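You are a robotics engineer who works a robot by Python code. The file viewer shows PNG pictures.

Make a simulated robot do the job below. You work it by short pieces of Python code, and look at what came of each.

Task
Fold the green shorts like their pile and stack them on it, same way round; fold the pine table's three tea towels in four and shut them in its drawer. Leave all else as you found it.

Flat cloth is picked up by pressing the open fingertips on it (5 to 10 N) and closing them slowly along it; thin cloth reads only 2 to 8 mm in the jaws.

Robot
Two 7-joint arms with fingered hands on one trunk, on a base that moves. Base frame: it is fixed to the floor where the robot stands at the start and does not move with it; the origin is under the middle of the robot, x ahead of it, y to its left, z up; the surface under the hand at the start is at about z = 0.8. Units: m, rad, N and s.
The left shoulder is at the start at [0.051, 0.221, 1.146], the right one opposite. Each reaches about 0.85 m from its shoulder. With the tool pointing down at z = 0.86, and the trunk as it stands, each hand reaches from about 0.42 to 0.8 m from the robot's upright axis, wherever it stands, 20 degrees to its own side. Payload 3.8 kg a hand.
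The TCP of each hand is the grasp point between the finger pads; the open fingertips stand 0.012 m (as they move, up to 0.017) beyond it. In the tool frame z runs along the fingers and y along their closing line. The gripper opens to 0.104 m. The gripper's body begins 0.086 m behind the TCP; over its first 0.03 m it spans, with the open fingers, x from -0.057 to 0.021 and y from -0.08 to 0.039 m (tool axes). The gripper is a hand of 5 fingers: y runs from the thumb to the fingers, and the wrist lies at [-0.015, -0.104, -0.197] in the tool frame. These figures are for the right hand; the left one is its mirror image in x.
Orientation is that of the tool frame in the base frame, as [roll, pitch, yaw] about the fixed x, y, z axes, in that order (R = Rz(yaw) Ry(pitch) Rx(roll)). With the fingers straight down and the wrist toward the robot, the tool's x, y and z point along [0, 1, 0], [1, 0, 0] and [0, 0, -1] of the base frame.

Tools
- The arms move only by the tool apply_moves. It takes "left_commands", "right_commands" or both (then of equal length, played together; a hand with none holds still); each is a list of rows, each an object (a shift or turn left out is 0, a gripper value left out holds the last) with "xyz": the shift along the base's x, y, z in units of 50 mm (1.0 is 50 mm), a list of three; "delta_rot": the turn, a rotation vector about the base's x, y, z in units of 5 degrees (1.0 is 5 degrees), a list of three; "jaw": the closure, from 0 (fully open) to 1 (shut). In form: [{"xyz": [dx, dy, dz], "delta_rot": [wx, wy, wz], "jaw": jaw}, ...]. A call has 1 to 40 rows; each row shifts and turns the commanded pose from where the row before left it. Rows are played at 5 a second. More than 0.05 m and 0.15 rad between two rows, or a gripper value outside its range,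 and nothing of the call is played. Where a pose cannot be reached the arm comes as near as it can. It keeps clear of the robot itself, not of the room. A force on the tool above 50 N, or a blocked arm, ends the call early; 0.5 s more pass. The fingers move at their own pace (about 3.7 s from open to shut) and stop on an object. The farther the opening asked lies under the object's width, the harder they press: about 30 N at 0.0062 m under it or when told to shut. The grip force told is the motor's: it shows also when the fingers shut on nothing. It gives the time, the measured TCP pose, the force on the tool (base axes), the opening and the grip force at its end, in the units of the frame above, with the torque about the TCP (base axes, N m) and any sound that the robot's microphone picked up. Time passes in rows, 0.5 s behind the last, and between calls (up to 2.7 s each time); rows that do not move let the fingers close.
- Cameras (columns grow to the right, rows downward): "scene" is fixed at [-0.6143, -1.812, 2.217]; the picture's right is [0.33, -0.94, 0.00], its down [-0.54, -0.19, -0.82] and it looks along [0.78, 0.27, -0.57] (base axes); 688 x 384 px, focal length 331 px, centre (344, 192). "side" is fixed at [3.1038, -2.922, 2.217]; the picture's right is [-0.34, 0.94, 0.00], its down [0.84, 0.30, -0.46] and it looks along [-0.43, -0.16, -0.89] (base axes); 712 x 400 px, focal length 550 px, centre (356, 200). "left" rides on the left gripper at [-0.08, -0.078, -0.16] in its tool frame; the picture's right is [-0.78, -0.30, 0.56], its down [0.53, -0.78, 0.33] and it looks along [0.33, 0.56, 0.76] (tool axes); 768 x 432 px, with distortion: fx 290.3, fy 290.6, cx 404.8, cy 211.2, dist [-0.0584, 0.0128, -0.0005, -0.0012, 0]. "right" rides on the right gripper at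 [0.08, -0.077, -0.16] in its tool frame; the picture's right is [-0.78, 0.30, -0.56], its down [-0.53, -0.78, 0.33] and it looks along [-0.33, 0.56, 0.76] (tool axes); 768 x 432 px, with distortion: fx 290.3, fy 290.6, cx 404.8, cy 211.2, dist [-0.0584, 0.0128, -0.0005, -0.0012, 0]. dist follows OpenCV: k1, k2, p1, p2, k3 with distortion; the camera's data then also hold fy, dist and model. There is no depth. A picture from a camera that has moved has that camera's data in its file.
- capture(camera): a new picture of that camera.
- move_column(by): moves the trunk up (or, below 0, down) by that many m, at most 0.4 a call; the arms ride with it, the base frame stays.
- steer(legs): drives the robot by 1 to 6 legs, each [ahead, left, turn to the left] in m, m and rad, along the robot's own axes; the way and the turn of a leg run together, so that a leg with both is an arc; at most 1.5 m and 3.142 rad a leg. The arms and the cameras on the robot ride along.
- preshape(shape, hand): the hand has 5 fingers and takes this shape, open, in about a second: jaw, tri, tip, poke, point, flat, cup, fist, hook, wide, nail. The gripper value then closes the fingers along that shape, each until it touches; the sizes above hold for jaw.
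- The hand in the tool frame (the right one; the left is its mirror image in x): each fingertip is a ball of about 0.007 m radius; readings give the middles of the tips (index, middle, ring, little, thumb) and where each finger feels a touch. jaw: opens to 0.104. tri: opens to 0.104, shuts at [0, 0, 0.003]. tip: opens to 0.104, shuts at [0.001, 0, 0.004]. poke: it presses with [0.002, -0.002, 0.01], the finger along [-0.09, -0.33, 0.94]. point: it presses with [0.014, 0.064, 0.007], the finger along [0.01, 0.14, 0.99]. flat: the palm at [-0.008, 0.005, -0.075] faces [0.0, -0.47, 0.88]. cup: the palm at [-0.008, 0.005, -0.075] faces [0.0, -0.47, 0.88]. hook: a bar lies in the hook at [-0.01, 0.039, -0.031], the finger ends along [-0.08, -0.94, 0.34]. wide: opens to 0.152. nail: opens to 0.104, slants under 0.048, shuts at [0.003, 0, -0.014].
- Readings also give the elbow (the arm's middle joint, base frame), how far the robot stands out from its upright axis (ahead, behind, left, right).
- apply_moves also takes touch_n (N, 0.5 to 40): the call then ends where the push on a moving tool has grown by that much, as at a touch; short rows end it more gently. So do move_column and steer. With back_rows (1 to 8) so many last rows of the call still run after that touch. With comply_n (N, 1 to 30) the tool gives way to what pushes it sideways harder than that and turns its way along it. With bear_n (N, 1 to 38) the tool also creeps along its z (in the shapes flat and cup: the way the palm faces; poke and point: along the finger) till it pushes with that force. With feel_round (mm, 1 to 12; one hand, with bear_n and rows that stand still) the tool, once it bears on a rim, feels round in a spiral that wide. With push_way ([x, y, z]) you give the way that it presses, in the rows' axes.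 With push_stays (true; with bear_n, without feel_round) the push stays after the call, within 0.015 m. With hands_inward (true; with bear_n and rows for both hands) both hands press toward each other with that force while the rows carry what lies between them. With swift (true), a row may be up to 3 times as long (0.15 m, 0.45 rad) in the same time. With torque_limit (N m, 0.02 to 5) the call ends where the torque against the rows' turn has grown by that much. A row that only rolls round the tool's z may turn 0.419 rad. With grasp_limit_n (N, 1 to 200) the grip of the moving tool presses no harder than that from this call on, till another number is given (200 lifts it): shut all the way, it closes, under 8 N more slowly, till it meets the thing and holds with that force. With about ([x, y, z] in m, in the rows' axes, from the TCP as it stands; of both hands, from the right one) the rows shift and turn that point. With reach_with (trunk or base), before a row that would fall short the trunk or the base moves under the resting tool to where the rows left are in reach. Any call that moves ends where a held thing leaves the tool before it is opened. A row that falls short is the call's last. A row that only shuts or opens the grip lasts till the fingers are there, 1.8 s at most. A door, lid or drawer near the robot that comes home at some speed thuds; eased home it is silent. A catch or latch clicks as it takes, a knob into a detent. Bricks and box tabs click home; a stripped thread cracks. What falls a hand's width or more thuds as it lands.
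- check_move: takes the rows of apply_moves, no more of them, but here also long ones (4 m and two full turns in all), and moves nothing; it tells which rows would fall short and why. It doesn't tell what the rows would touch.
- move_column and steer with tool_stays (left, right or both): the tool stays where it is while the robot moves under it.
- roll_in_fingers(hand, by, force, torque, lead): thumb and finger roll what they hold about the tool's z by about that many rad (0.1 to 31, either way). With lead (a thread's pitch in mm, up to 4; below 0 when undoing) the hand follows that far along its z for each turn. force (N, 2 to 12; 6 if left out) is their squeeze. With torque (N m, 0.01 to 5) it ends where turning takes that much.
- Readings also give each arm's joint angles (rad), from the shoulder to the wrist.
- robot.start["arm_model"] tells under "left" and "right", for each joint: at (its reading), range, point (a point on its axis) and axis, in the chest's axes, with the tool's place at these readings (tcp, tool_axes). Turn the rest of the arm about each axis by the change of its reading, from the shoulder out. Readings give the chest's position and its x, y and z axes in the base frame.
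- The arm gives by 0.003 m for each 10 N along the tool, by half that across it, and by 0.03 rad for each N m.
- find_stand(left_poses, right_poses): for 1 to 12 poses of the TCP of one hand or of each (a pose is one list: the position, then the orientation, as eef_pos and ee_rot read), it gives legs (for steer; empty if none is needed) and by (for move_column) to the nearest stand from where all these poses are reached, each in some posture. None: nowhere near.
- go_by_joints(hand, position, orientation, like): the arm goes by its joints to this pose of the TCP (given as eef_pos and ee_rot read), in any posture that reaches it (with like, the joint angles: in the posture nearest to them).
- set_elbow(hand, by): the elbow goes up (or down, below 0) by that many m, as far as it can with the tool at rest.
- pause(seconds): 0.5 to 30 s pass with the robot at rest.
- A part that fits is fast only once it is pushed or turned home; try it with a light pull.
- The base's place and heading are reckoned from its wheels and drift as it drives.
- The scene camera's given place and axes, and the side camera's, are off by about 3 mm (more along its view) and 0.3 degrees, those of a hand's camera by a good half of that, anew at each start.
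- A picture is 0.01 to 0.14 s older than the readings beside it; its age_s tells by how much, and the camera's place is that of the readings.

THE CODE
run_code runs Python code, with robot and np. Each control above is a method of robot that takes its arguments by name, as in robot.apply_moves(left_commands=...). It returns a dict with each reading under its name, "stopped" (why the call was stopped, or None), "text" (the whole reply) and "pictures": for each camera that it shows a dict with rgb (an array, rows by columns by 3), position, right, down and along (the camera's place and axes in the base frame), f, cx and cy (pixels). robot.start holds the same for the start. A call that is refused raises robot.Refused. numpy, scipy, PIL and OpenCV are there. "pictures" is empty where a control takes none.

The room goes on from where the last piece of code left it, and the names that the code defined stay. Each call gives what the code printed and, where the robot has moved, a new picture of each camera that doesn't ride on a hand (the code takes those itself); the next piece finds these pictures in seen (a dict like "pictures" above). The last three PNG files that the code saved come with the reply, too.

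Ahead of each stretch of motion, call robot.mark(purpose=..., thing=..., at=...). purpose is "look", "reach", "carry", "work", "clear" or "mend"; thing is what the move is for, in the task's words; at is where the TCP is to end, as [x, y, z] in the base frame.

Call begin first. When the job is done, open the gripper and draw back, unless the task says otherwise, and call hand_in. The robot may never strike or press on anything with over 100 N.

Request:
begin()

```text
The code runs in /workdir/runs/start0.
t: 0.0
left_eef_pos: [0.5344, 0.2494, 0.9063]
left_ee_rot: [-3.14, -0.003, 1.562]
left_force: [0.0, 0.0, 0.0]
left_torque: [0.0, 0.0, 0.0]
left_gripper_width: 0.1037
left_grasp_force: 0.1
left_shape: jaw
left_fingertips: [[-0.0057, 0.0585, 0.0019], [0.0112, 0.0585, 0.0039], [0.0282, 0.0603, 0.0004], [0.0429, 0.0567, -0.0193], [0.0002, -0.0588, 0.0021]]
left_joint angles: [0.513, 0.37, -0.068, 2.007, 0.34, -1.684, 0.204]
left_elbow: [0.1769, 0.325, 0.9022]
right_eef_pos: [0.5593, -0.1991, 0.8634]
right_ee_rot: [3.14, -0.002, 1.581]
right_force: [0.0, 0.0, 0.0]
right_torque: [0.0, 0.0, 0.0]
right_gripper_width: 0.1037
right_grasp_force: 0.2
right_shape: jaw
right_fingertips: [[0.0059, 0.0579, 0.0033], [-0.0111, 0.059, 0.0042], [-0.0277, 0.0594, 0.0004], [-0.0432, 0.0566, -0.0197], [0.0005, -0.0584, 0.0024]]
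right_joint angles: [0.616, 0.555, -0.415, 1.888, 0.426, -1.478, 0.508]
right_elbow: [0.1911, -0.365, 0.9319]
trunk travel left (down, up): [-0.224, 0.233]
robot x, y, heading: [0.0018, 0.0011, -0.0]
stands out: [0.64, 0.32, 0.39, 0.44]
chest position: [0.0115, 0.0001, 1.1511]
chest axes: [[0.9898, 0.0, -0.1424], [0.0, 1.0, 0.0], [0.1424, 0.0, 0.9898]]
at 0 s; pictures: scene, side
```

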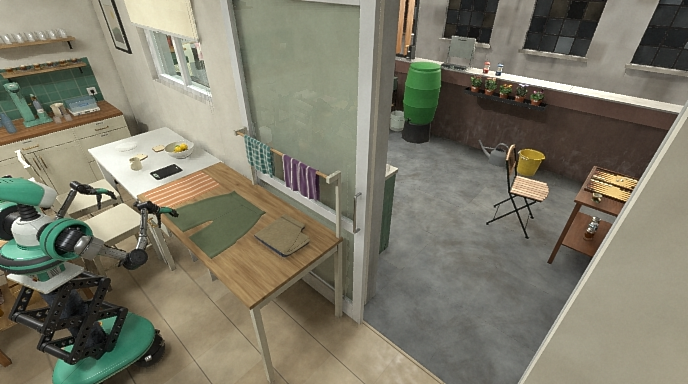

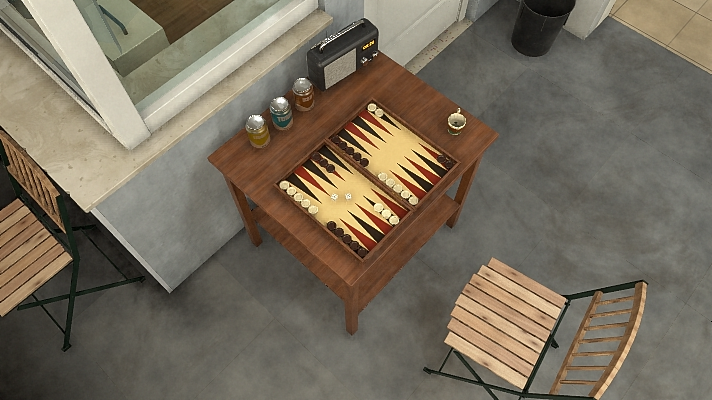

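```python
from PIL import Image
import cv2, json
print(robot.start.keys())
print(robot.start['arm_model'])
def save(im,name,scale=1,box=None):
    a = im['rgb'] if isinstance(im,dict) else im
    I=Image.fromarray(a)
    if box: I=I.crop(box)
    if scale!=1: I=I.resize((int(I.width*scale),int(I.height*scale)),Image.LANCZOS)
    I.save(name)
sc=robot.capture(camera='scene')
print(sc.keys()); 
S=sc['pictures']['scene']
save(S,'a.png',4,(110,110,370,340))
L=robot.capture(camera='left')['pictures']['left']; R=robot.capture(camera='right')['pictures']['right']
save(L,'l.png',1.5); save(R,'r.png',1.5)
print({k:v for k,v in L.items() if k!='rgb'})
print({k:v for k,v in S.items() if k!='rgb'})
```

```text
dict_keys(['stopped', 'text', 't', 'left_eef_pos', 'left_ee_rot', 'left_force', 'left_torque', 'left_gripper_width', 'left_grasp_force', 'left_shape', 'left_fingertips', 'left_joint angles', 'left_elbow', 'right_eef_pos', 'right_ee_rot', 'right_force', 'right_torque', 'right_gripper_width', 'right_grasp_force', 'right_shape', 'right_fingertips', 'right_joint angles', 'right_elbow', 'trunk travel left (down, up)', 'robot x, y, heading', 'stands out', 'chest position', 'chest axes', 'pictures', 'arm_model'])
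{'left': {'at': [0.514, 0.36949, -0.06772, 2.00695, 0.34051, -1.68494, 0.2042], 'range': [[-1.15192, 2.96706], [-0.40143, 2.56563], [-2.56563, 2.56563], [0.03491, 2.51327], [-2.86234, 2.86234], [-2.00713, 2.00713], [-3.00197, 3.00197]], 'point': [[0.0397, 0.1521, 0.0002], [0.0397, 0.2211, 0.0002], [0.0799, 0.2527, -0.0709], [0.1997, 0.3247, -0.223], [0.2864, 0.3116, -0.1582], [0.4212, 0.2648, 0.0132], [0.4602, 0.2646, -0.0257]], 'axis': [[0.0, -1.0, 0.0], [0.8707, 0.0, 0.4919], [-0.4587, -0.3612, 0.8119], [0.1183, -0.9304, -0.347], [-0.6045, 0.2098, -0.7685], [-0.1515, -0.9774, -0.1476], [-0.7081, 0.0032, 0.7061]], 'slides': [False, False, False, False, False, False, False], 'tcp': [0.5523, 0.2494, -0.1675], 'tool_axes': [[0.0085, 1.0, 0.004], [0.99, -0.009, 0.1406], [0.1406, 0.0028, -0.9901]]}, 'right': {'at': [0.6168, 0.55571, -0.41556, 1.88792, 0.42673, -1.47882, 0.50737], 'range': [[-1.15192, 2.96706], [-0.40143, 2.56563], [-2.56563, 2.56563], [0.03491, 2.51327], [-2.86234, 2.86234], [-2.00713, 2.00713], [-3.00197, 3.00197]], 'point': [[0.0397, -0.1521, 0.0002], [0.0397, -0.2211, 0.0002], [0.0828, -0.2673, -0.0605], [0.209, -0.365, -0.1916], [0.3014, -0.3252, -0.1496], [0.4514, -0.2158, -0.0261], [0.4905, -0.2154, -0.0648]], 'axis': [[0.0, -1.0, 0.0], [-0.8156, 0.0, -0.5787], [0.4916, -0.5275, -0.6928], [0.05, -0.7772, 0.6272], [0.6728, 0.4904, 0.554], [0.351, -0.8707, 0.3445], [0.7103, 0.0079, -0.7038]], 'slides': [False, False, False, False, False, False, False], 'tcp': [0.583, -0.1993, -0.2062], 'tool_axes': [[-0.0104, 0.9999, 0.0007], [0.9896, 0.0102, 0.1437], [0.1437, 0.0022, -0.9896]]}}
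dict_keys(['stopped', 'text', 'taken', 'pictures'])
{'position': array([0.4568, 0.1692, 1.0659]), 'right': array([-0.3046, -0.7721, -0.5578]), 'down': array([-0.7729,  0.5426, -0.3291]), 'along': array([ 0.5568,  0.3309, -0.762 ]), 'f': 290.3, 'cx': 404.8, 'cy': 211.2, 'fy': 290.6, 'dist': array([-0.0584,  0.0128, -0.0005, -0.0012,  0.    ]), 'model': 'radial', 'age_s': 0.138}
{'position': array([-0.6143, -1.812 ,  2.217 ]), 'right': array([ 0.3279, -0.9447,  0.    ]), 'down': array([-0.5363, -0.1861, -0.8233]), 'along': array([ 0.7777,  0.27  , -0.5677]), 'f': 331.2, 'cx': 344.0, 'cy': 192.0, 'age_s': 0.106}
at 0 s; pictures: a.png, l.png, r.png
```

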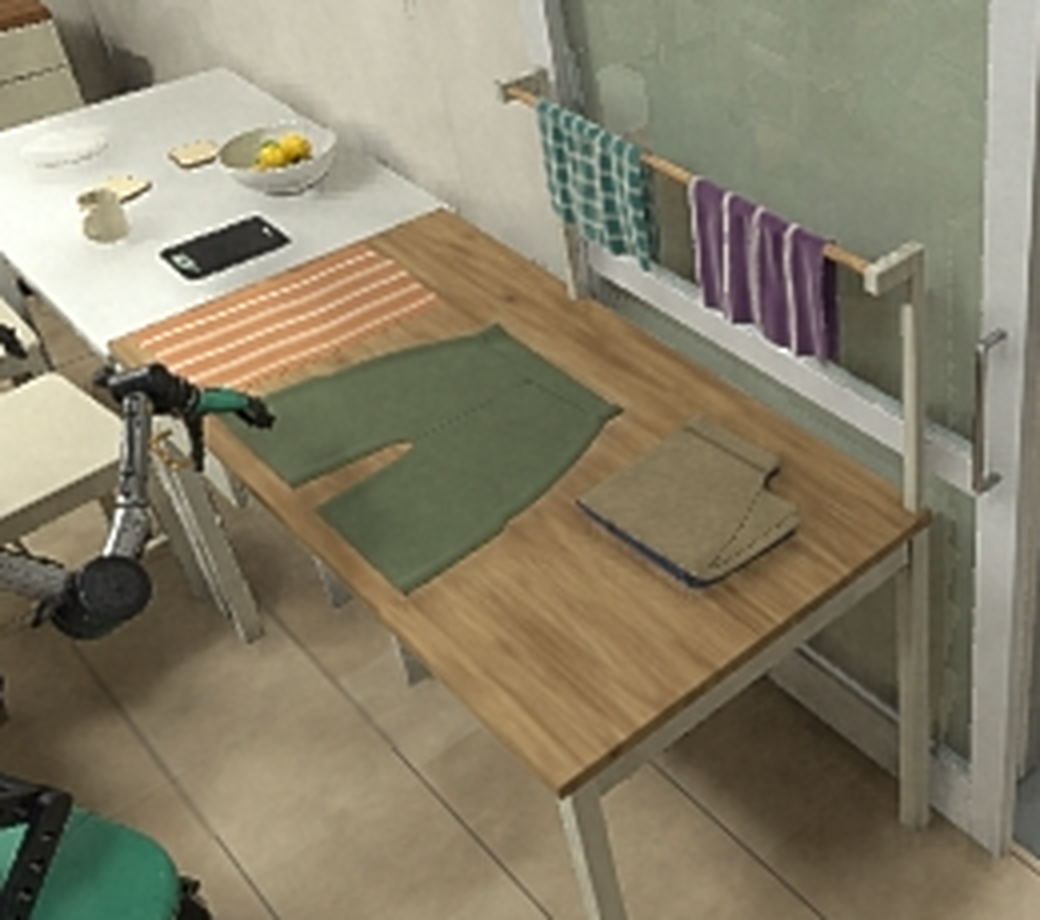

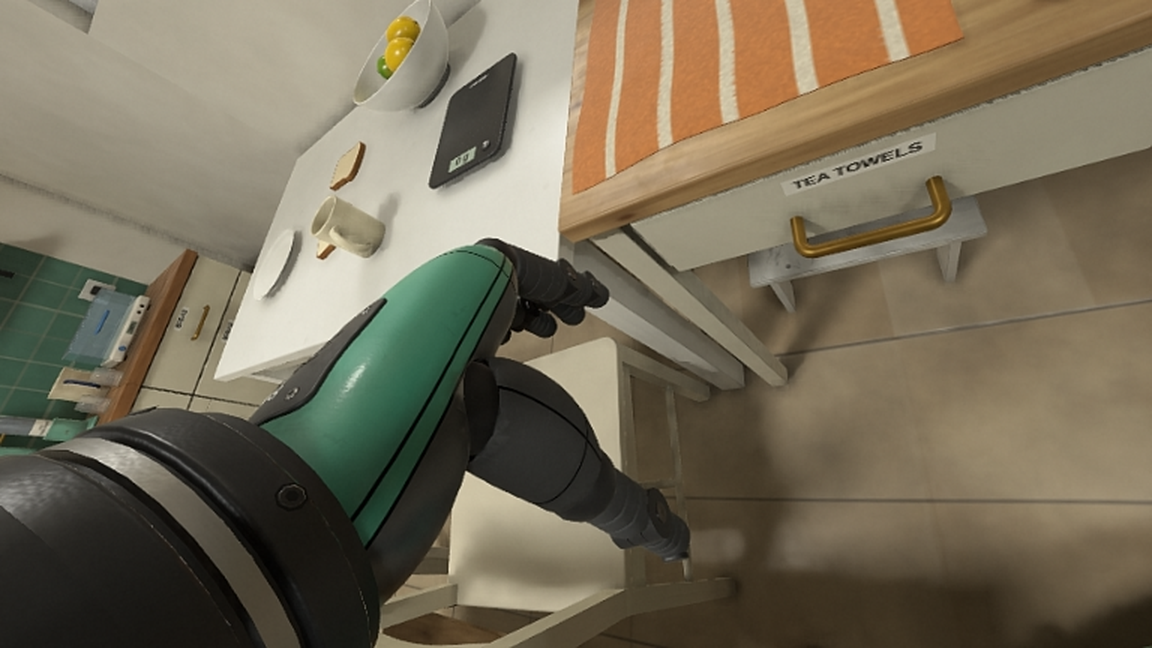

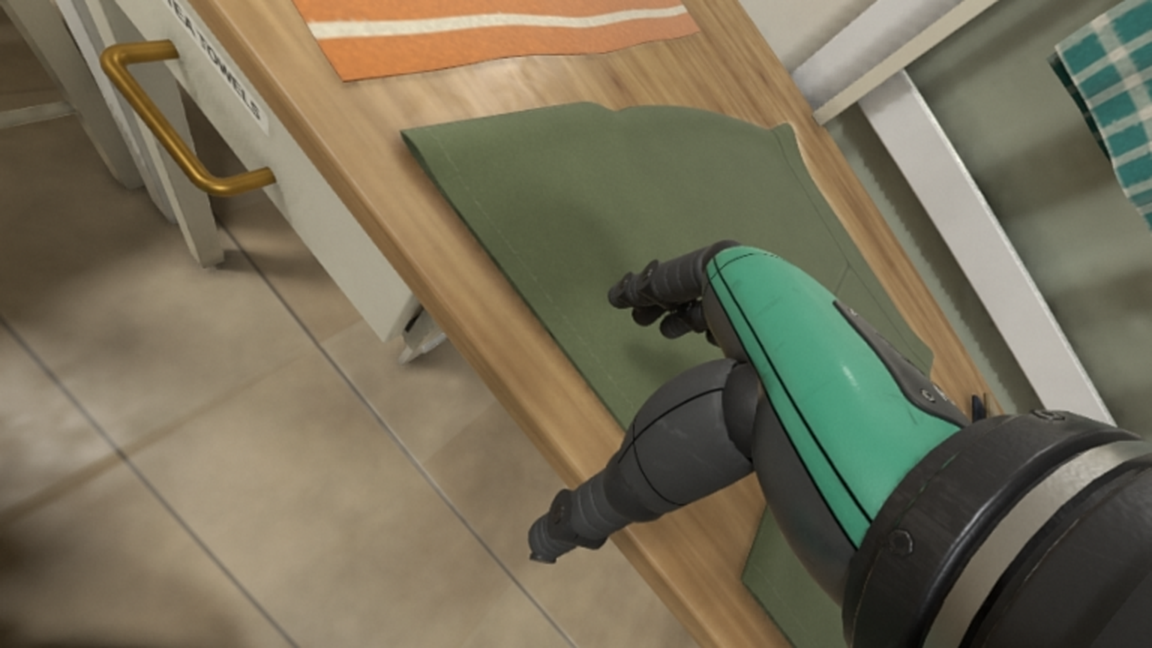

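```python
from scipy.spatial.transform import Rotation as Rot
def proj(c,P):
    P=np.asarray(P,float); d=P-np.array(c['position'])
    x=d@np.array(c['right']); y=d@np.array(c['down']); z=d@np.array(c['along'])
    zz=np.where(z>1e-3,z,np.nan)
    x=x/zz;y=y/zz
    if 'dist' in c and c['dist'] is not None:
        k1,k2,p1,p2,k3=c['dist']; r2=x*x+y*y
        f=1+k1*r2+k2*r2*r2+k3*r2**3
        x,y=x*f+2*p1*x*y+p2*(r2+2*x*x), y*f+p1*(r2+2*y*y)+2*p2*x*y
    return np.stack([c['cx']+c['f']*x, c['cy']+c.get('fy',c['f'])*y],-1)
def ray(c,u,v):
    K=np.array([[c['f'],0,c['cx']],[0,c.get('fy',c['f']),c['cy']],[0,0,1]])
    if 'dist' in c and c['dist'] is not None:
        x,y=cv2.undistortPointsIter(np.array([[[u,v]]],float),K,np.array(c['dist'],float),None,None,(3,100,1e-9))[0,0]
    else: x=(u-c['cx'])/c['f']; y=(v-c['cy'])/c['f']
    d=x*np.array(c['right'])+y*np.array(c['down'])+np.array(c['along'])
    return np.array(c['position']),d/np.linalg.norm(d)
def onz(c,u,v,z=0.8):
    o,d=ray(c,u,v); return o+d*(z-o[2])/d[2]
def tri(*obs):
    A=np.zeros((3,3));b=np.zeros(3);rs=[]
    for c,u,v in obs:
        o,d=ray(c,u,v); M=np.eye(3)-np.outer(d,d); A+=M;b+=M@o; rs.append((o,M))
    p=np.linalg.solve(A,b); return p,[float(np.linalg.norm(M@(p-o))) for o,M in rs]
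def ortho(c,name,xr=(0.35,1.3),yr=(-1.2,0.4),z=0.8,ppm=900,grid=0.1,ret=False,marks=None):
    H=int((xr[1]-xr[0])*ppm);W=int((yr[1]-yr[0])*ppm)
    X=xr[1]-(np.arange(H)+0.5)/ppm; Y=yr[1]-(np.arange(W)+0.5)/ppm
    P=np.stack([np.repeat(X[:,None],W,1),np.repeat(Y[None],H,0),np.full((H,W),z)],-1)
    uv=np.nan_to_num(proj(c,P),nan=-1000).astype(np.float32)
    im=cv2.remap(c['rgb'],uv[...,0],uv[...,1],cv2.INTER_CUBIC)
    if ret: return im
    im=im.copy(); ov=im.copy()
    for x in np.arange(np.ceil(xr[0]/grid)*grid,xr[1],grid):
        r=int((xr[1]-x)*ppm); cv2.line(ov,(0,r),(W,r),(255,255,255),1); cv2.putText(im,'%.2f'%x,(2,r-2),0,0.45,(255,255,0),1);cv2.putText(ov,'%.2f'%x,(2,r-2),0,0.45,(255,255,0),1)
    for y in np.arange(np.ceil(yr[0]/grid)*grid,yr[1],grid):
        cc=int((yr[1]-y)*ppm); cv2.line(ov,(cc,0),(cc,H),(255,255,255),1); cv2.putText(im,'%.2f'%y,(cc+2,12),0,0.45,(255,255,0),1);cv2.putText(ov,'%.2f'%y,(cc+2,12),0,0.45,(255,255,0),1)
    im=cv2.addWeighted(im,0.75,ov,0.25,0)
    if marks is not None:
        for m in marks: cv2.circle(im,(int((yr[1]-m[1])*ppm),int((xr[1]-m[0])*ppm)),4,(255,0,0),1)
    Image.fromarray(im).save(name)
S0,L0,R0=S,L,R
ortho(S,'a.png');ortho(L,'l.png');ortho(R,'r.png')
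```

```text
at 0 s; pictures: a.png, l.png, r.png
```

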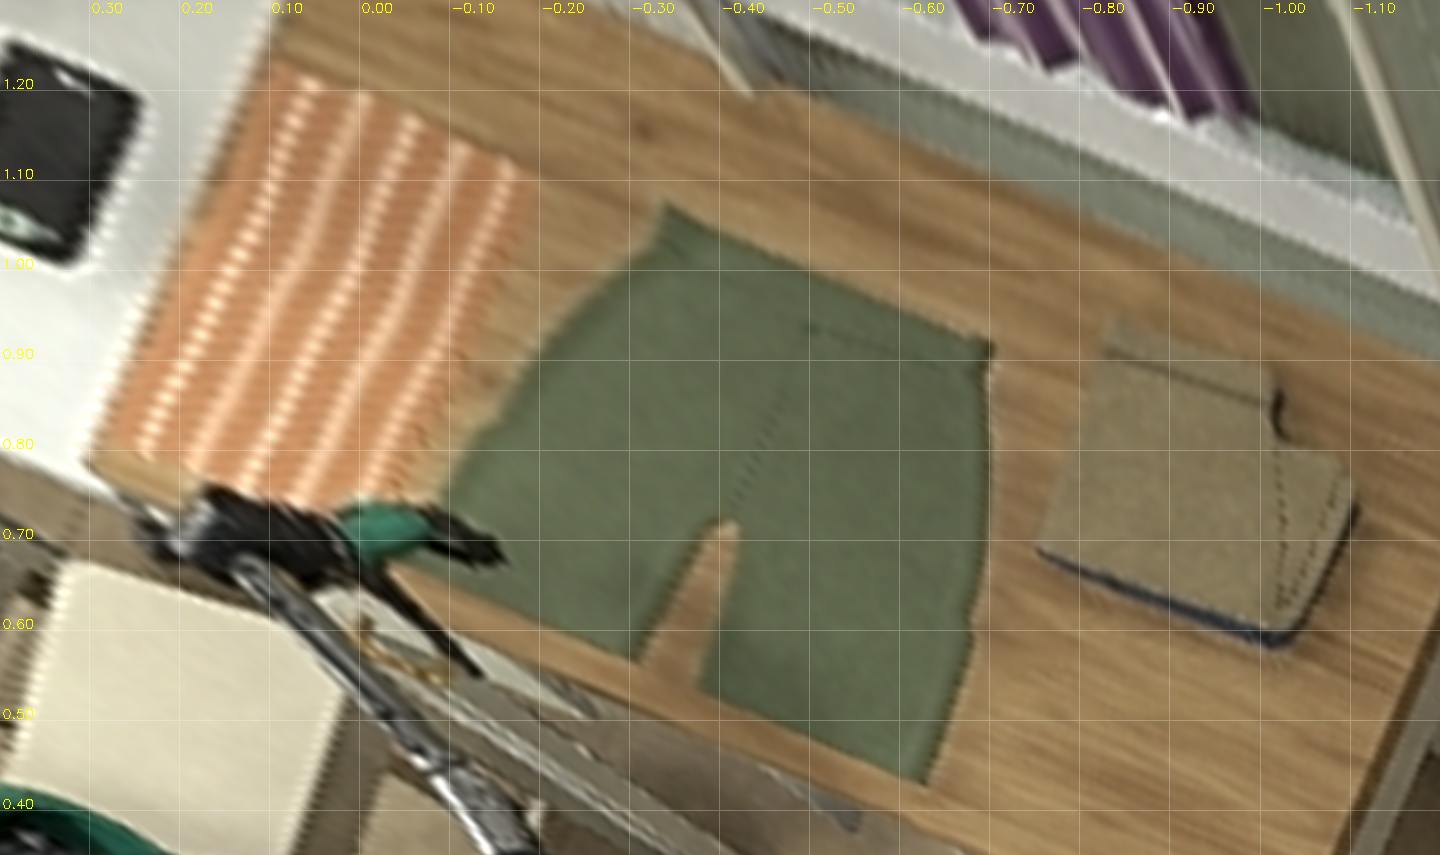

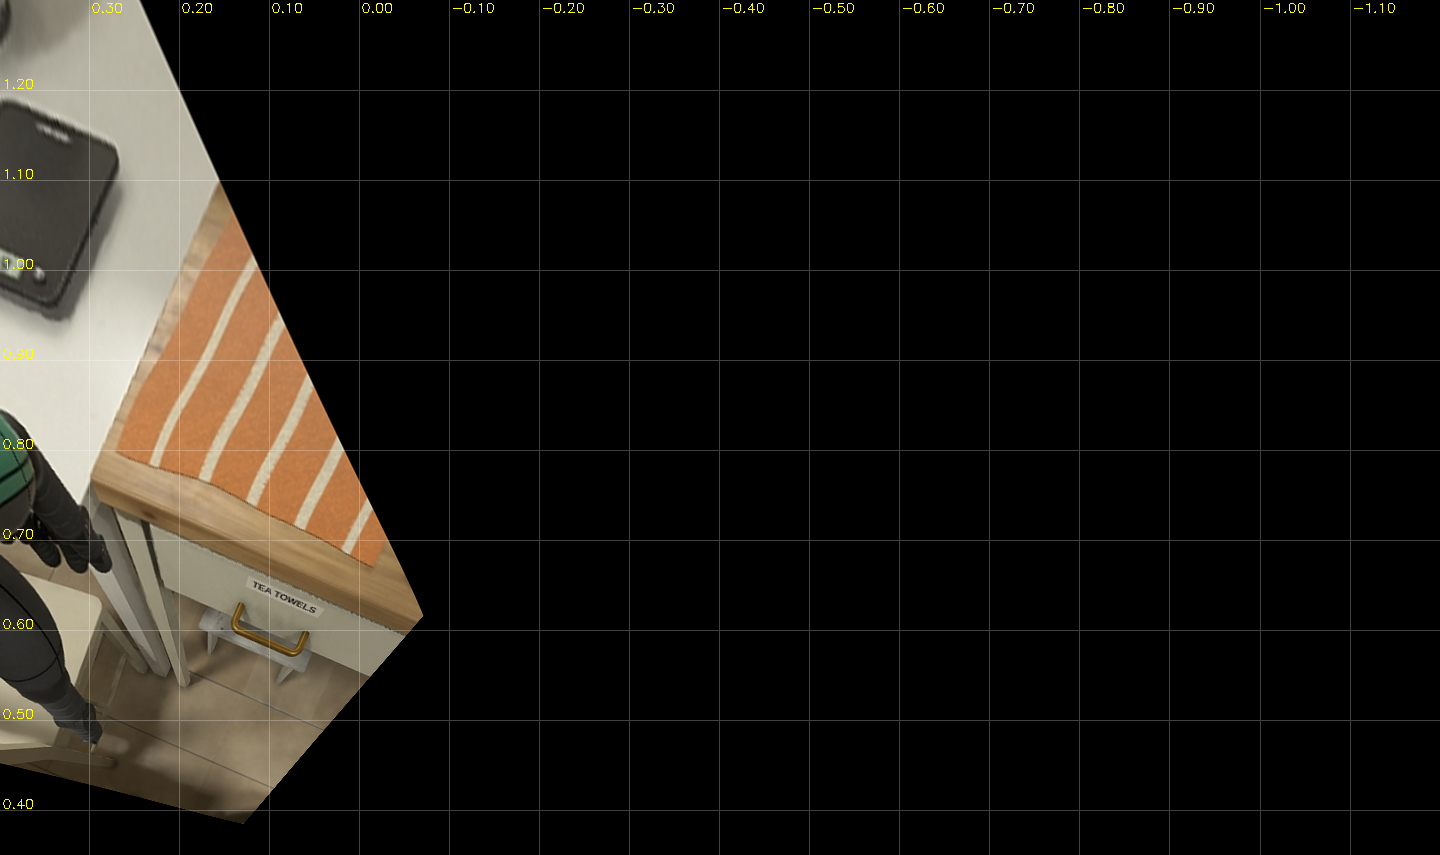

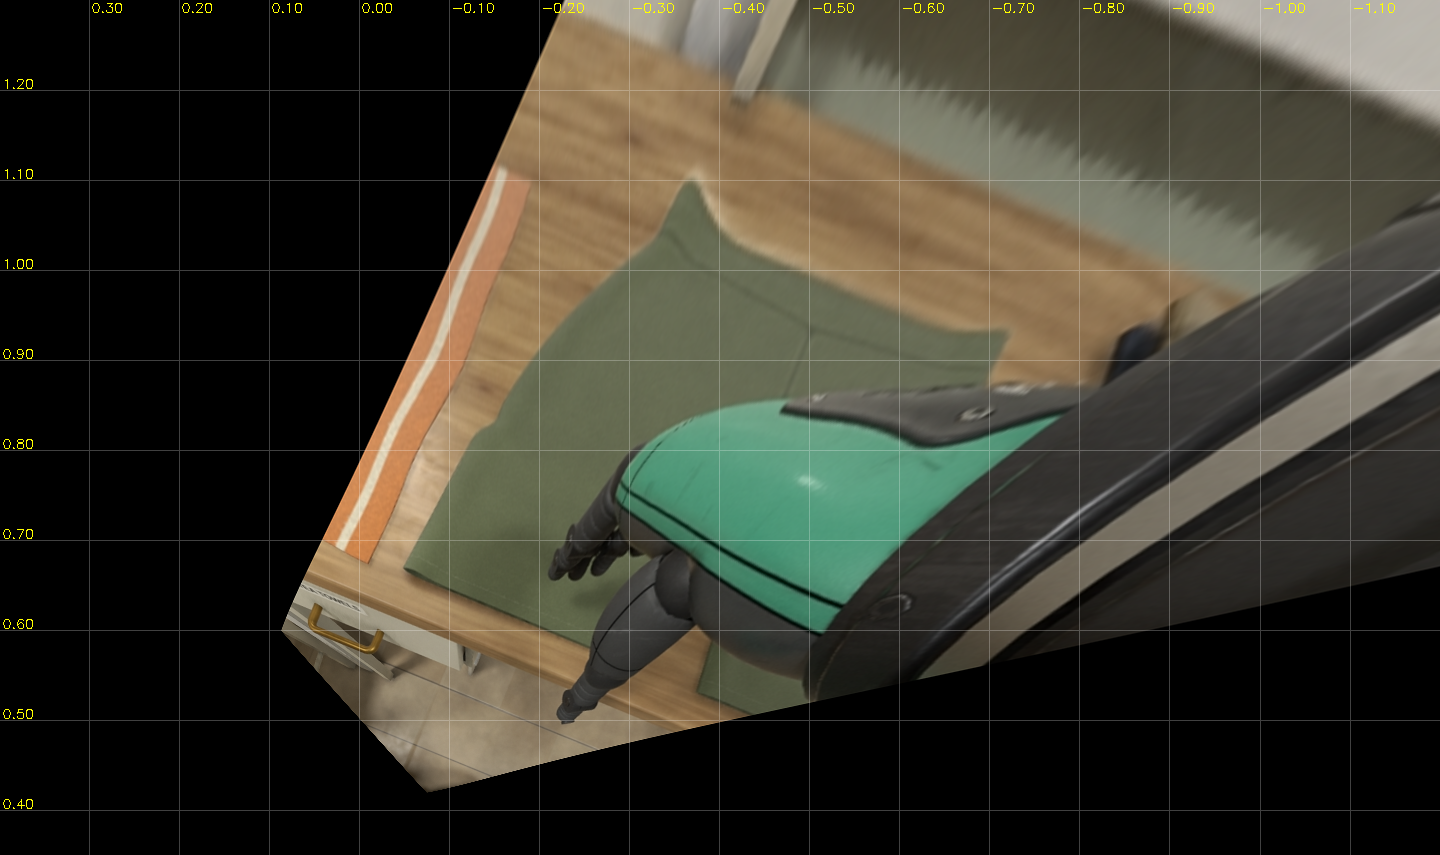

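```python
p,e=tri((L0,963/1.5,38/1.5),(R0,343/1.5,81/1.5)); print('towel corner',p,e)
# handle
for a,b in [((795,222),(173,49)),((935,182),(268,176))]:
    print('handle root',tri((L0,a[0]/1.5,a[1]/1.5),(R0,b[0]/1.5,b[1]/1.5)))
for a,b in [((803,251),(109,57)),((943,217),(215,188))]:
    print('handle bend',tri((L0,a[0]/1.5,a[1]/1.5),(R0,b[0]/1.5,b[1]/1.5)))
# table corners
def s4(u,v): return (110+u/4-0.5,110+v/4-0.5)
for n,uv in dict(nl=(108,343),nr=(560,793),fr=(930,515),fl=(448,207)).items(): print(n,onz(S0,*s4(*uv)))
save(S0,'a.png',12,(245,205,325,265))
save(S0,'b.png',8,(225,115,355,215))
ims=[robot.capture(camera='scene')['pictures']['scene']['rgb'].astype(float) for i in range(8)]
Sm=dict(S0); Sm['rgb']=np.mean(ims,0).astype(np.uint8)
save(Sm,'a.png',12,(245,205,325,265))
save(Sm,'b.png',8,(225,115,355,215))
save(Sm,'c.png',3,(0,100,400,384))
```

```text
towel corner [ 0.66770797 -0.01154179  0.80426438] [0.0017740134675481968, 0.0017740134675481708]
handle root (array([0.69062292, 0.11948383, 0.70032738]), [0.0010845220795050734, 0.0010845220795051185])
handle root (array([0.64712556, 0.01971674, 0.70112804]), [0.0011570327691784157, 0.0011570327691786352])
handle bend (array([0.65817606, 0.12998311, 0.70266388]), [0.00013937432889845507, 0.0001393743288985485])
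handle bend (array([0.61886918, 0.03440539, 0.70031581]), [0.001519207579266184, 0.001519207579266178])
nl [0.78110705 0.30456454 0.8       ]
nr [ 0.20848937 -1.02599057  0.8       ]
fr [ 0.84039498 -1.29366802  0.8       ]
fl [1.42270872 0.02448124 0.8       ]
at 0 s; pictures: a.png, b.png, c.png
```

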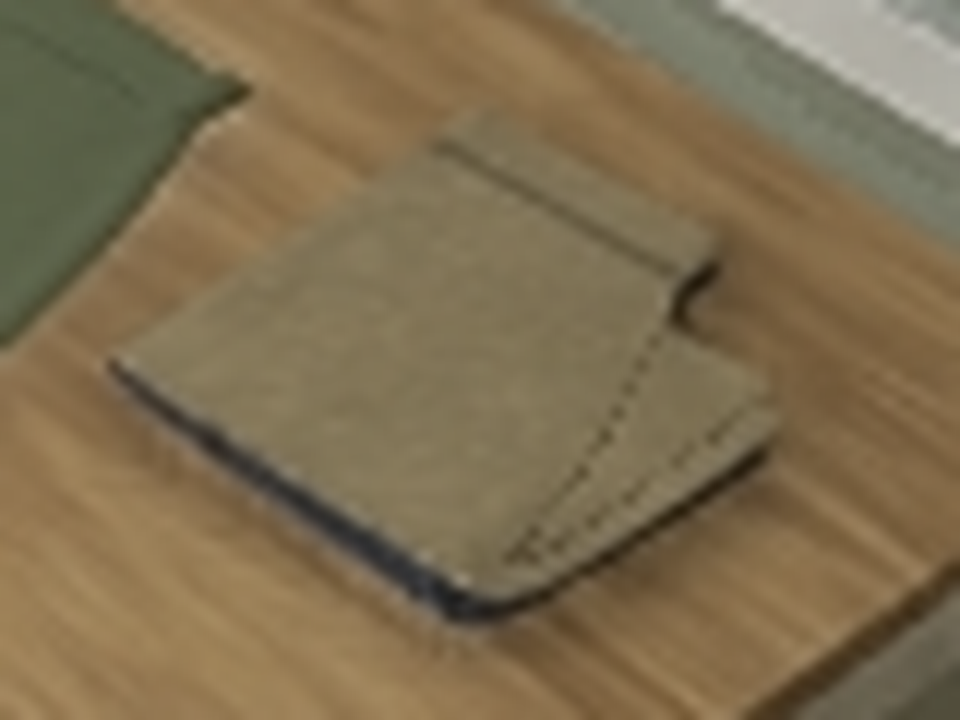

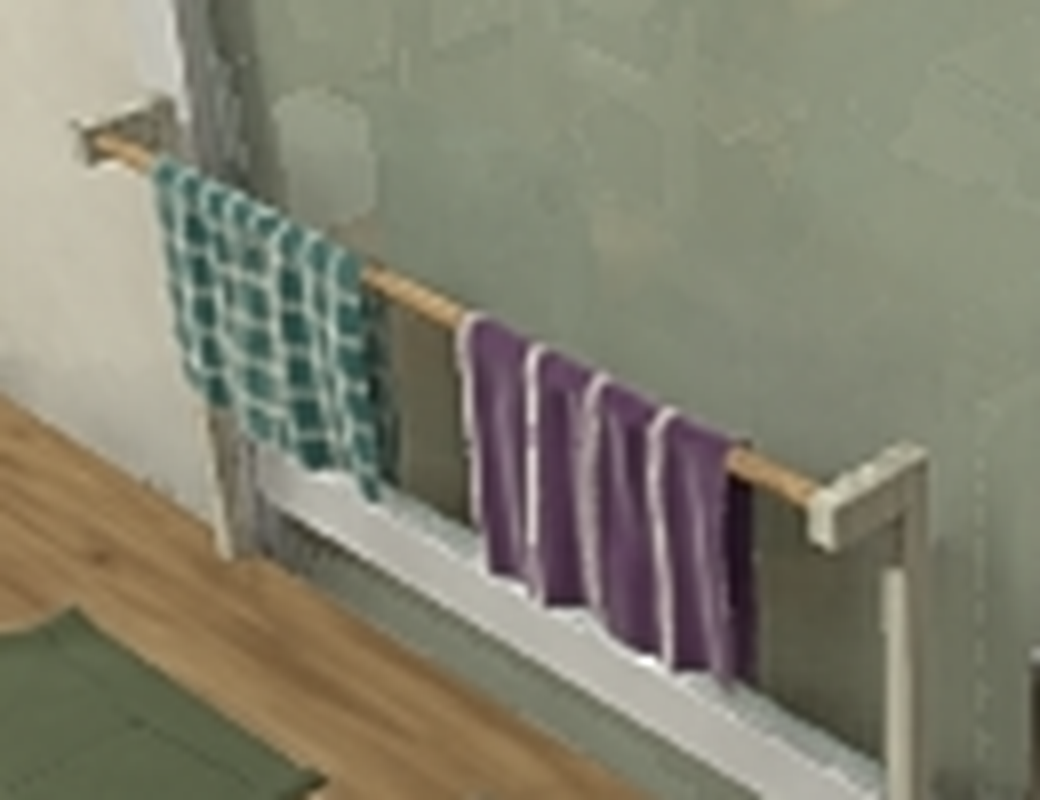

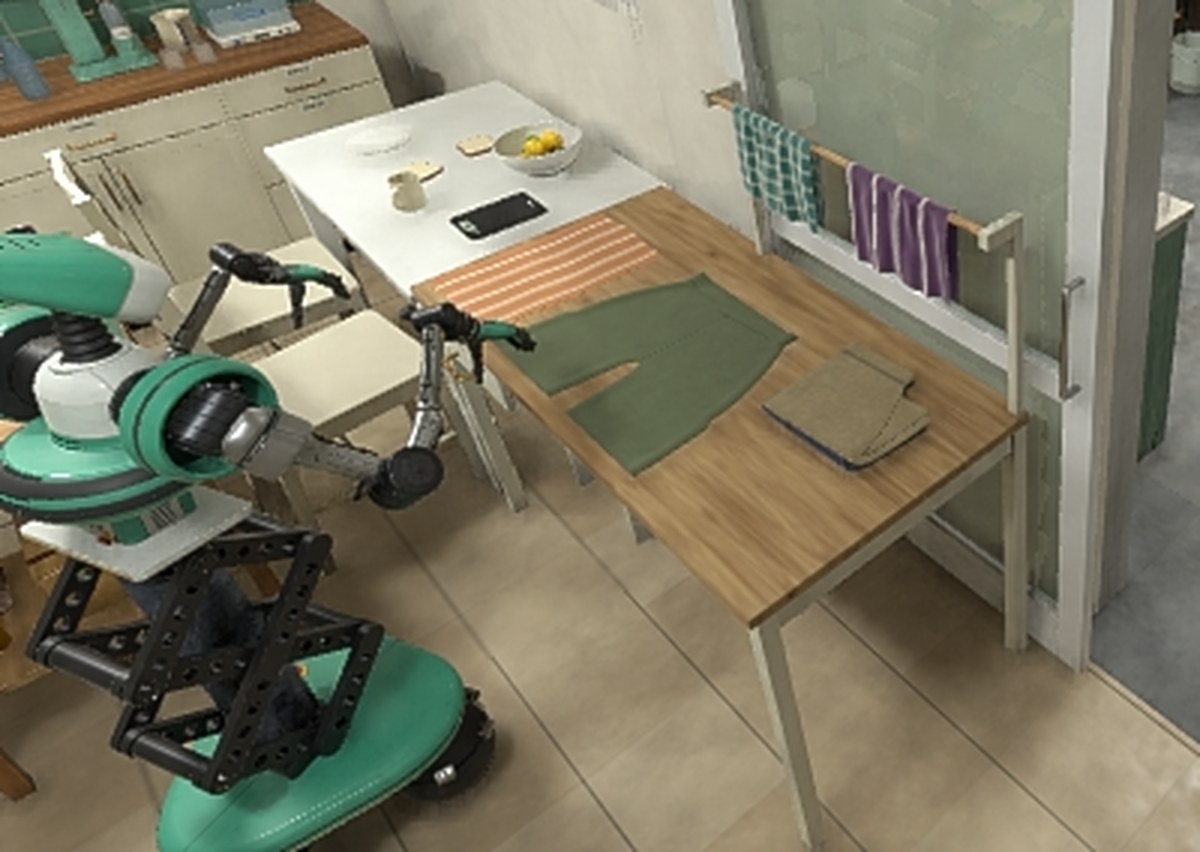

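```python
TH=np.radians(-23.25); O=np.array([0.779,0.303,0.0]); ZT=0.803
RT=Rot.from_euler('z',TH).as_matrix()
def T2B(p): return O+np.asarray(p,float)@RT.T
def B2T(p): return (np.asarray(p,float)-O)@RT
def camT(c):
    d=dict(c); d['position']=B2T(c['position'])
    for k in('right','down','along'): d[k]=np.array(c[k])@RT
    return d
ST=camT(Sm)
ortho(ST,'a.png',(-0.2,0.8),(-1.55,0.1),z=ZT,ppm=900)
ortho(camT(R0),'r.png',(-0.2,0.8),(-1.55,0.1),z=ZT,ppm=900)
ortho(camT(L0),'l.png',(-0.2,0.8),(-1.05,0.6),z=ZT,ppm=900)
print('robot',B2T([0,0,0]))
for p in ([0.6906,0.1195,0.70],[0.647,0.0197,0.70],[0.658,0.13,.70],[0.6189,0.0344,0.70]): print(B2T(p))
def s8(u,v): return (225+u/8-0.5,115+v/8-0.5)
def onx(c,u,v,x):
    o,d=ray(c,u,v); return o+d*(x-o[0])/d[0]
def ony(c,u,v,y):
    o,d=ray(c,u,v); return o+d*(y-o[1])/d[1]
print('post L foot',onz(ST,*s8(228,560),ZT)); print('post R foot',onz(ST,*s4(912,510),ZT))
for a in (0.56,0.58,0.6,0.62,0.68):
    print(a,'bar',onx(ST,*s8(100,142),a),onx(ST,*s8(812,497),a), 'post top',onx(ST,*s8(915,447),a),onx(ST,*s8(160,100),a))
```

```text
robot [-0.59613096 -0.5858992   0.        ]
[-0.00878565 -0.20349354  0.7       ]
[-0.00944951 -0.31239974  0.7       ]
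[-0.04288305 -0.20671489  0.7       ]
[-0.04107027 -0.30998581  0.7       ]
post L foot [ 0.66783796 -0.51885635  0.803     ]
post R foot [ 0.67368508 -1.41631541  0.803     ]
0.56 bar [ 0.56       -0.63137532  1.31235308] [ 0.56       -1.45022577  1.31604826] post top [ 0.56       -1.54174297  1.39023371] [ 0.56       -0.736999    1.37989932]
0.58 bar [ 0.58       -0.59433319  1.29435497] [ 0.58       -1.42947481  1.29812366] post top [ 0.58       -1.52281276  1.37378505] [ 0.58       -0.70205827  1.36324505]
0.6 bar [ 0.6        -0.55729105  1.27635685] [ 0.6        -1.40872386  1.28019906] post top [ 0.6        -1.50388255  1.35733638] [ 0.6        -0.66711754  1.34659078]
0.62 bar [ 0.62       -0.52024891  1.25835874] [ 0.62       -1.3879729   1.26227446] post top [ 0.62       -1.48495235  1.34088771] [ 0.62       -0.6321768   1.32993651]
0.68 bar [ 0.68       -0.40912251  1.20436439] [ 0.68       -1.32572002  1.20850067] post top [ 0.68       -1.42816173  1.29154172] [ 0.68      -0.5273546  1.2799737]
at 0 s; pictures: a.png, r.png, l.png
```

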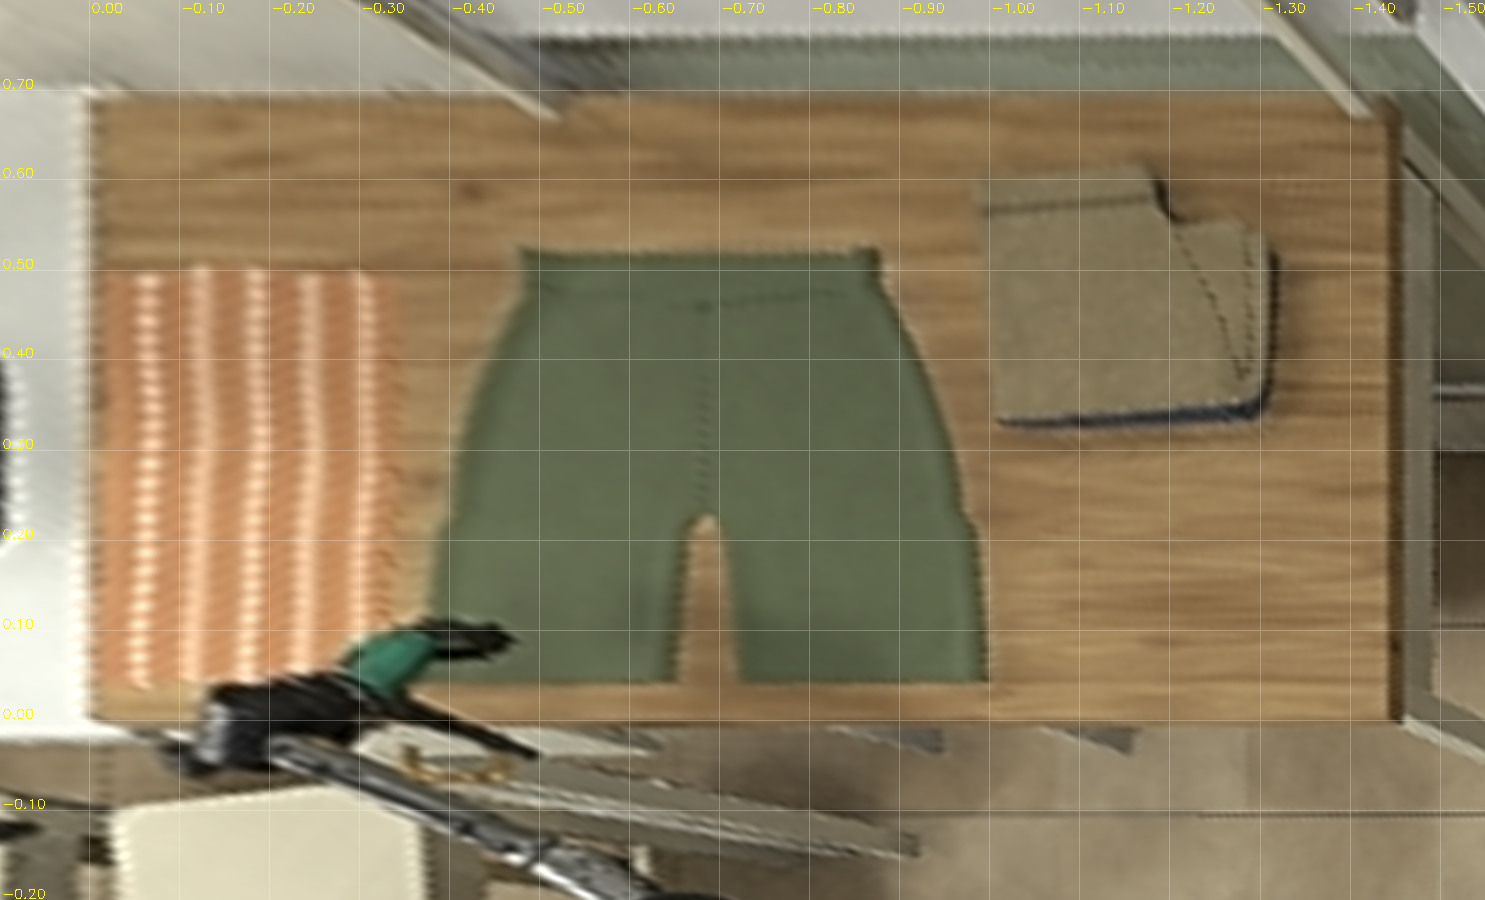

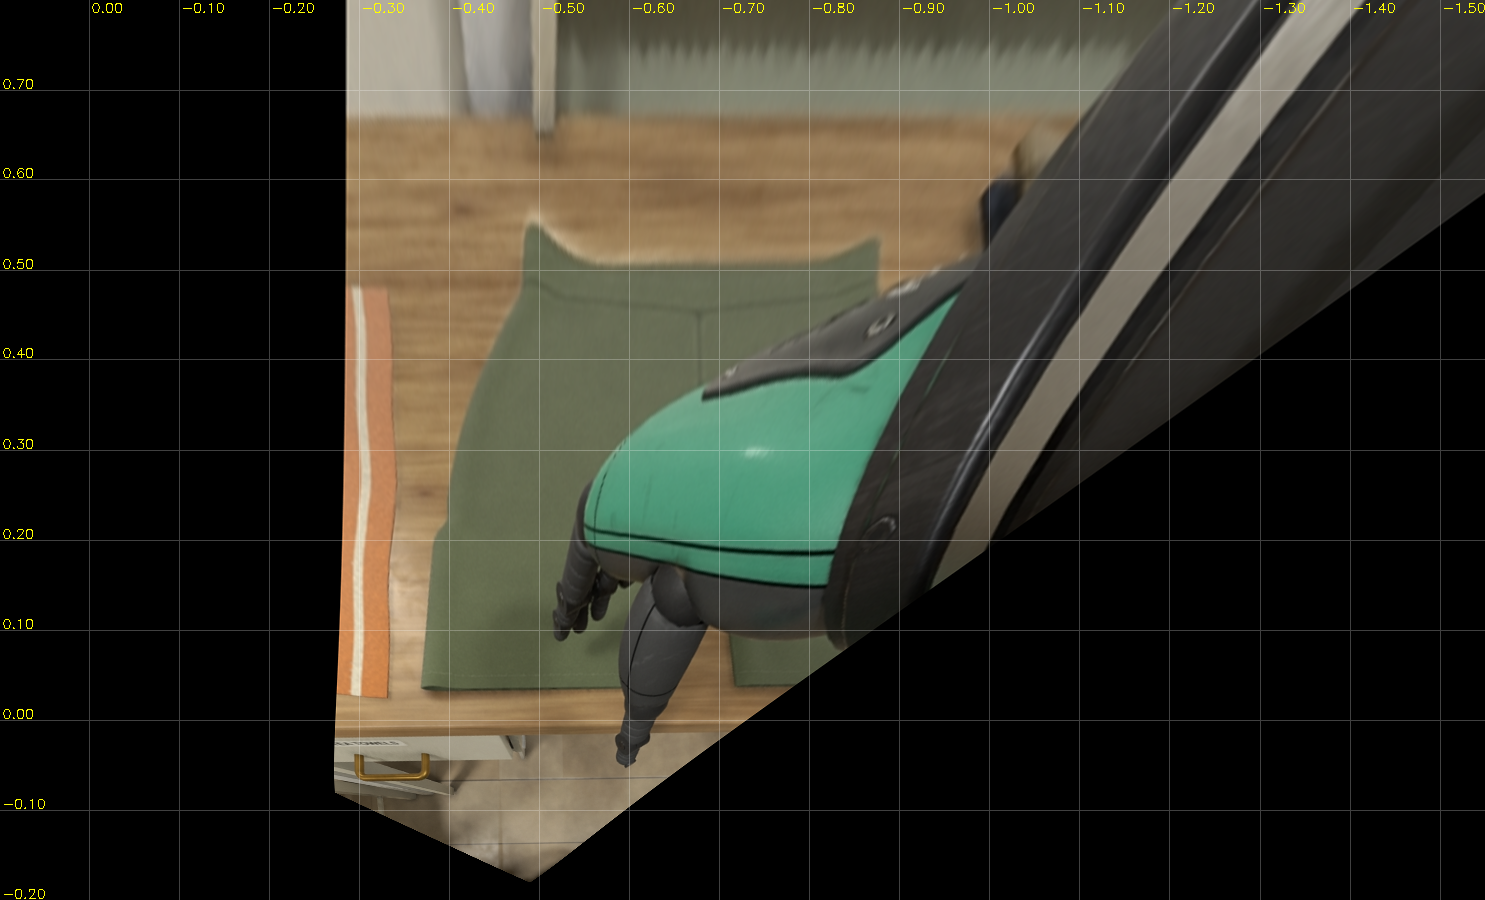

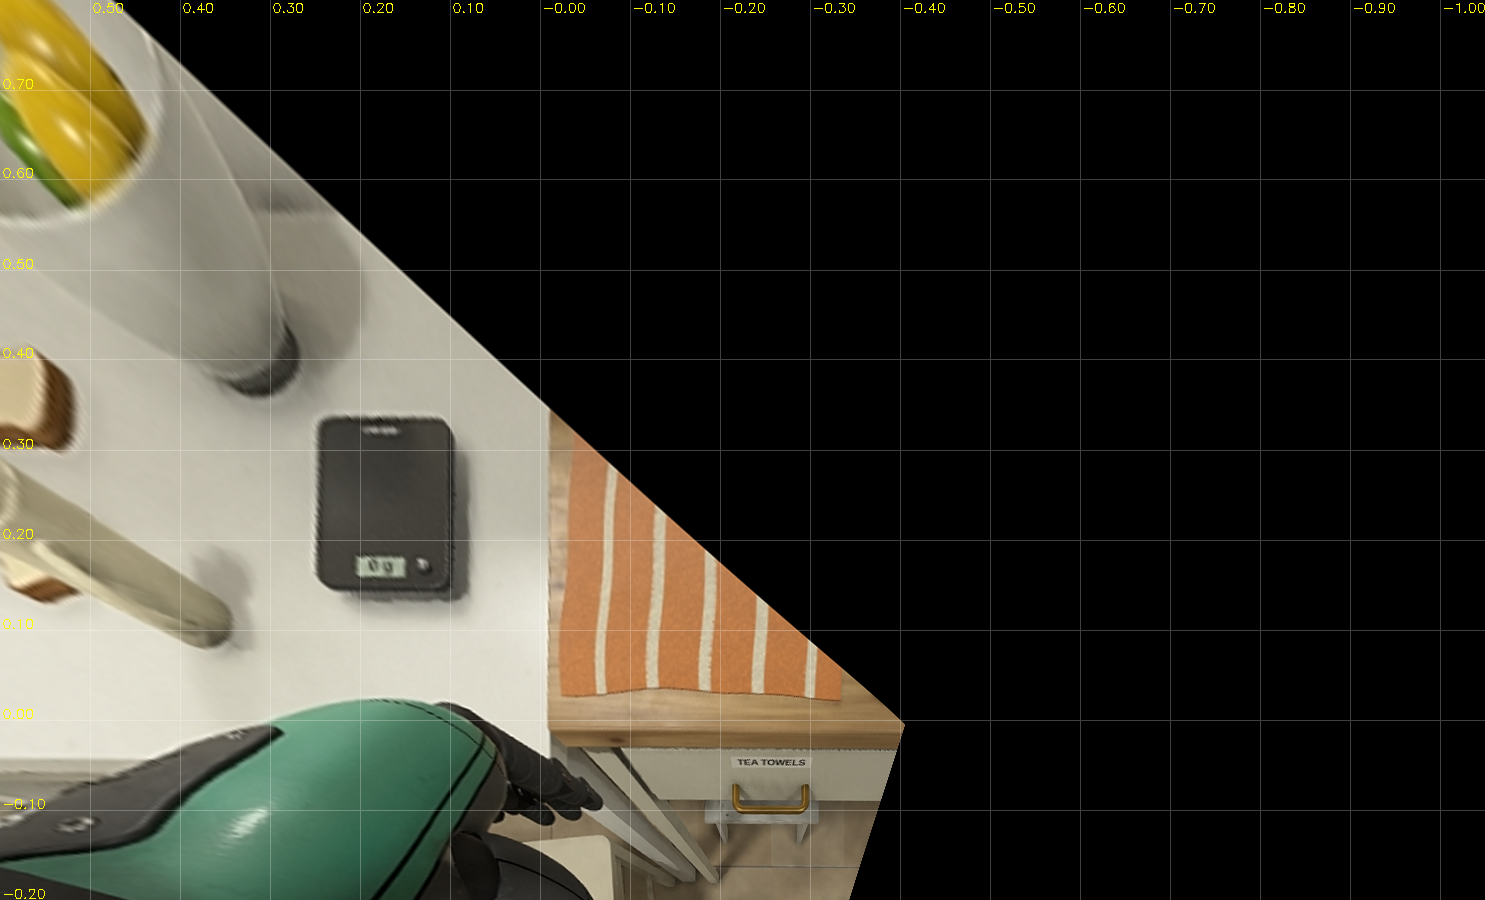

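```python
print('stool feet',onz(ST,*s4(337,603),0),onz(ST,*s4(416,682),0),onz(ST,*s4(240,505),0))
LT,RTc=camT(L0),camT(R0)
print('stool L',onz(LT,790/1.5,311/1.5,0),onz(LT,950/1.5,281/1.5,0))
print('table leg foot',onz(ST,*s4(252,640),0),onz(LT,780/1.5,385/1.5,0))
print('chair seat',[onz(LT,u/1.5,v/1.5,0.46) for u,v in [(612,338),(628,612),(450,600)]], 'chair feet',[onz(LT,u/1.5,v/1.5,0) for u,v in [(706,398),(735,590)]])
im=np.array(Image.fromarray(Sm['rgb']).crop((0,150,230,384)).resize((230*5,234*5),Image.LANCZOS))
def pp(P): 
    uv=proj(Sm,P); return ((uv+0.5-np.array([0,150]))*5).astype(int)
for z,col in((0.0,(255,0,0)),(0.25,(255,128,0)),(0.5,(255,255,0)),(0.8,(0,0,255))):
    pts=pp(np.array([[0.2,0.15,z],[0.2,-0.15,z],[-0.2,-0.15,z],[-0.2,0.15,z]]))
    cv2.polylines(im,[pts],True,col,1)
t=np.linspace(0,2*np.pi,60)
cv2.polylines(im,[pp(np.stack([0.32*np.cos(t),0.32*np.sin(t),0*t+0.15],1))],True,(255,0,255),1)
Image.fromarray(im).save('a.png')
AM=robot.start['arm_model']
from scipy.optimize import least_squares
def fk(h,q,allp=False):
    m=AM[h]; Rm=np.eye(3); t=np.zeros(3); pts=[]
    for i in range(7):
        p=np.array(m['point'][i]); ax=np.array(m['axis'][i]); ax=ax/np.linalg.norm(ax)
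        pts.append(Rm@p+t)
        Ri=Rot.from_rotvec(ax*(q[i]-m['at'][i])).as_matrix()
        t=t+Rm@(p-Ri@p); Rm=Rm@Ri
    P=Rm@np.array(m['tcp'])+t; Rr=Rm@np.array(m['tool_axes']).T
    return (P,Rr,pts) if allp else (P,Rr)
print(fk('left',robot.start['left_joint angles']))
print(robot.find_stand.__doc__)
```

```text
stool feet [ 0.20331739 -0.05406685  0.        ] [ 0.20567802 -0.3948145   0.        ] [0.20158069 0.43554018 0.        ]
stool L [ 0.18966899 -0.06914747  0.        ] [ 0.18652253 -0.40277365  0.        ]
table leg foot [ 0.02343478 -0.02082853  0.        ] [ 0.00788437 -0.02302477  0.        ]
chair seat [array([0.01661   , 0.15482299, 0.46      ]), array([-0.39836678,  0.11699659,  0.46      ]), array([-0.436577  ,  0.50122093,  0.46      ])] chair feet [array([-0.0040022 ,  0.16531409,  0.        ]), array([-0.43679246,  0.12069134,  0.        ])]
(array([ 0.55229776,  0.24957183, -0.16790241]), array([[ 0.00838279,  0.99000504,  0.14057159],
       [ 0.99999705, -0.00900842,  0.00369392],
       [ 0.00488596,  0.140564  , -0.9901011 ]]))
None
at 0 s; pictures: a.png
```

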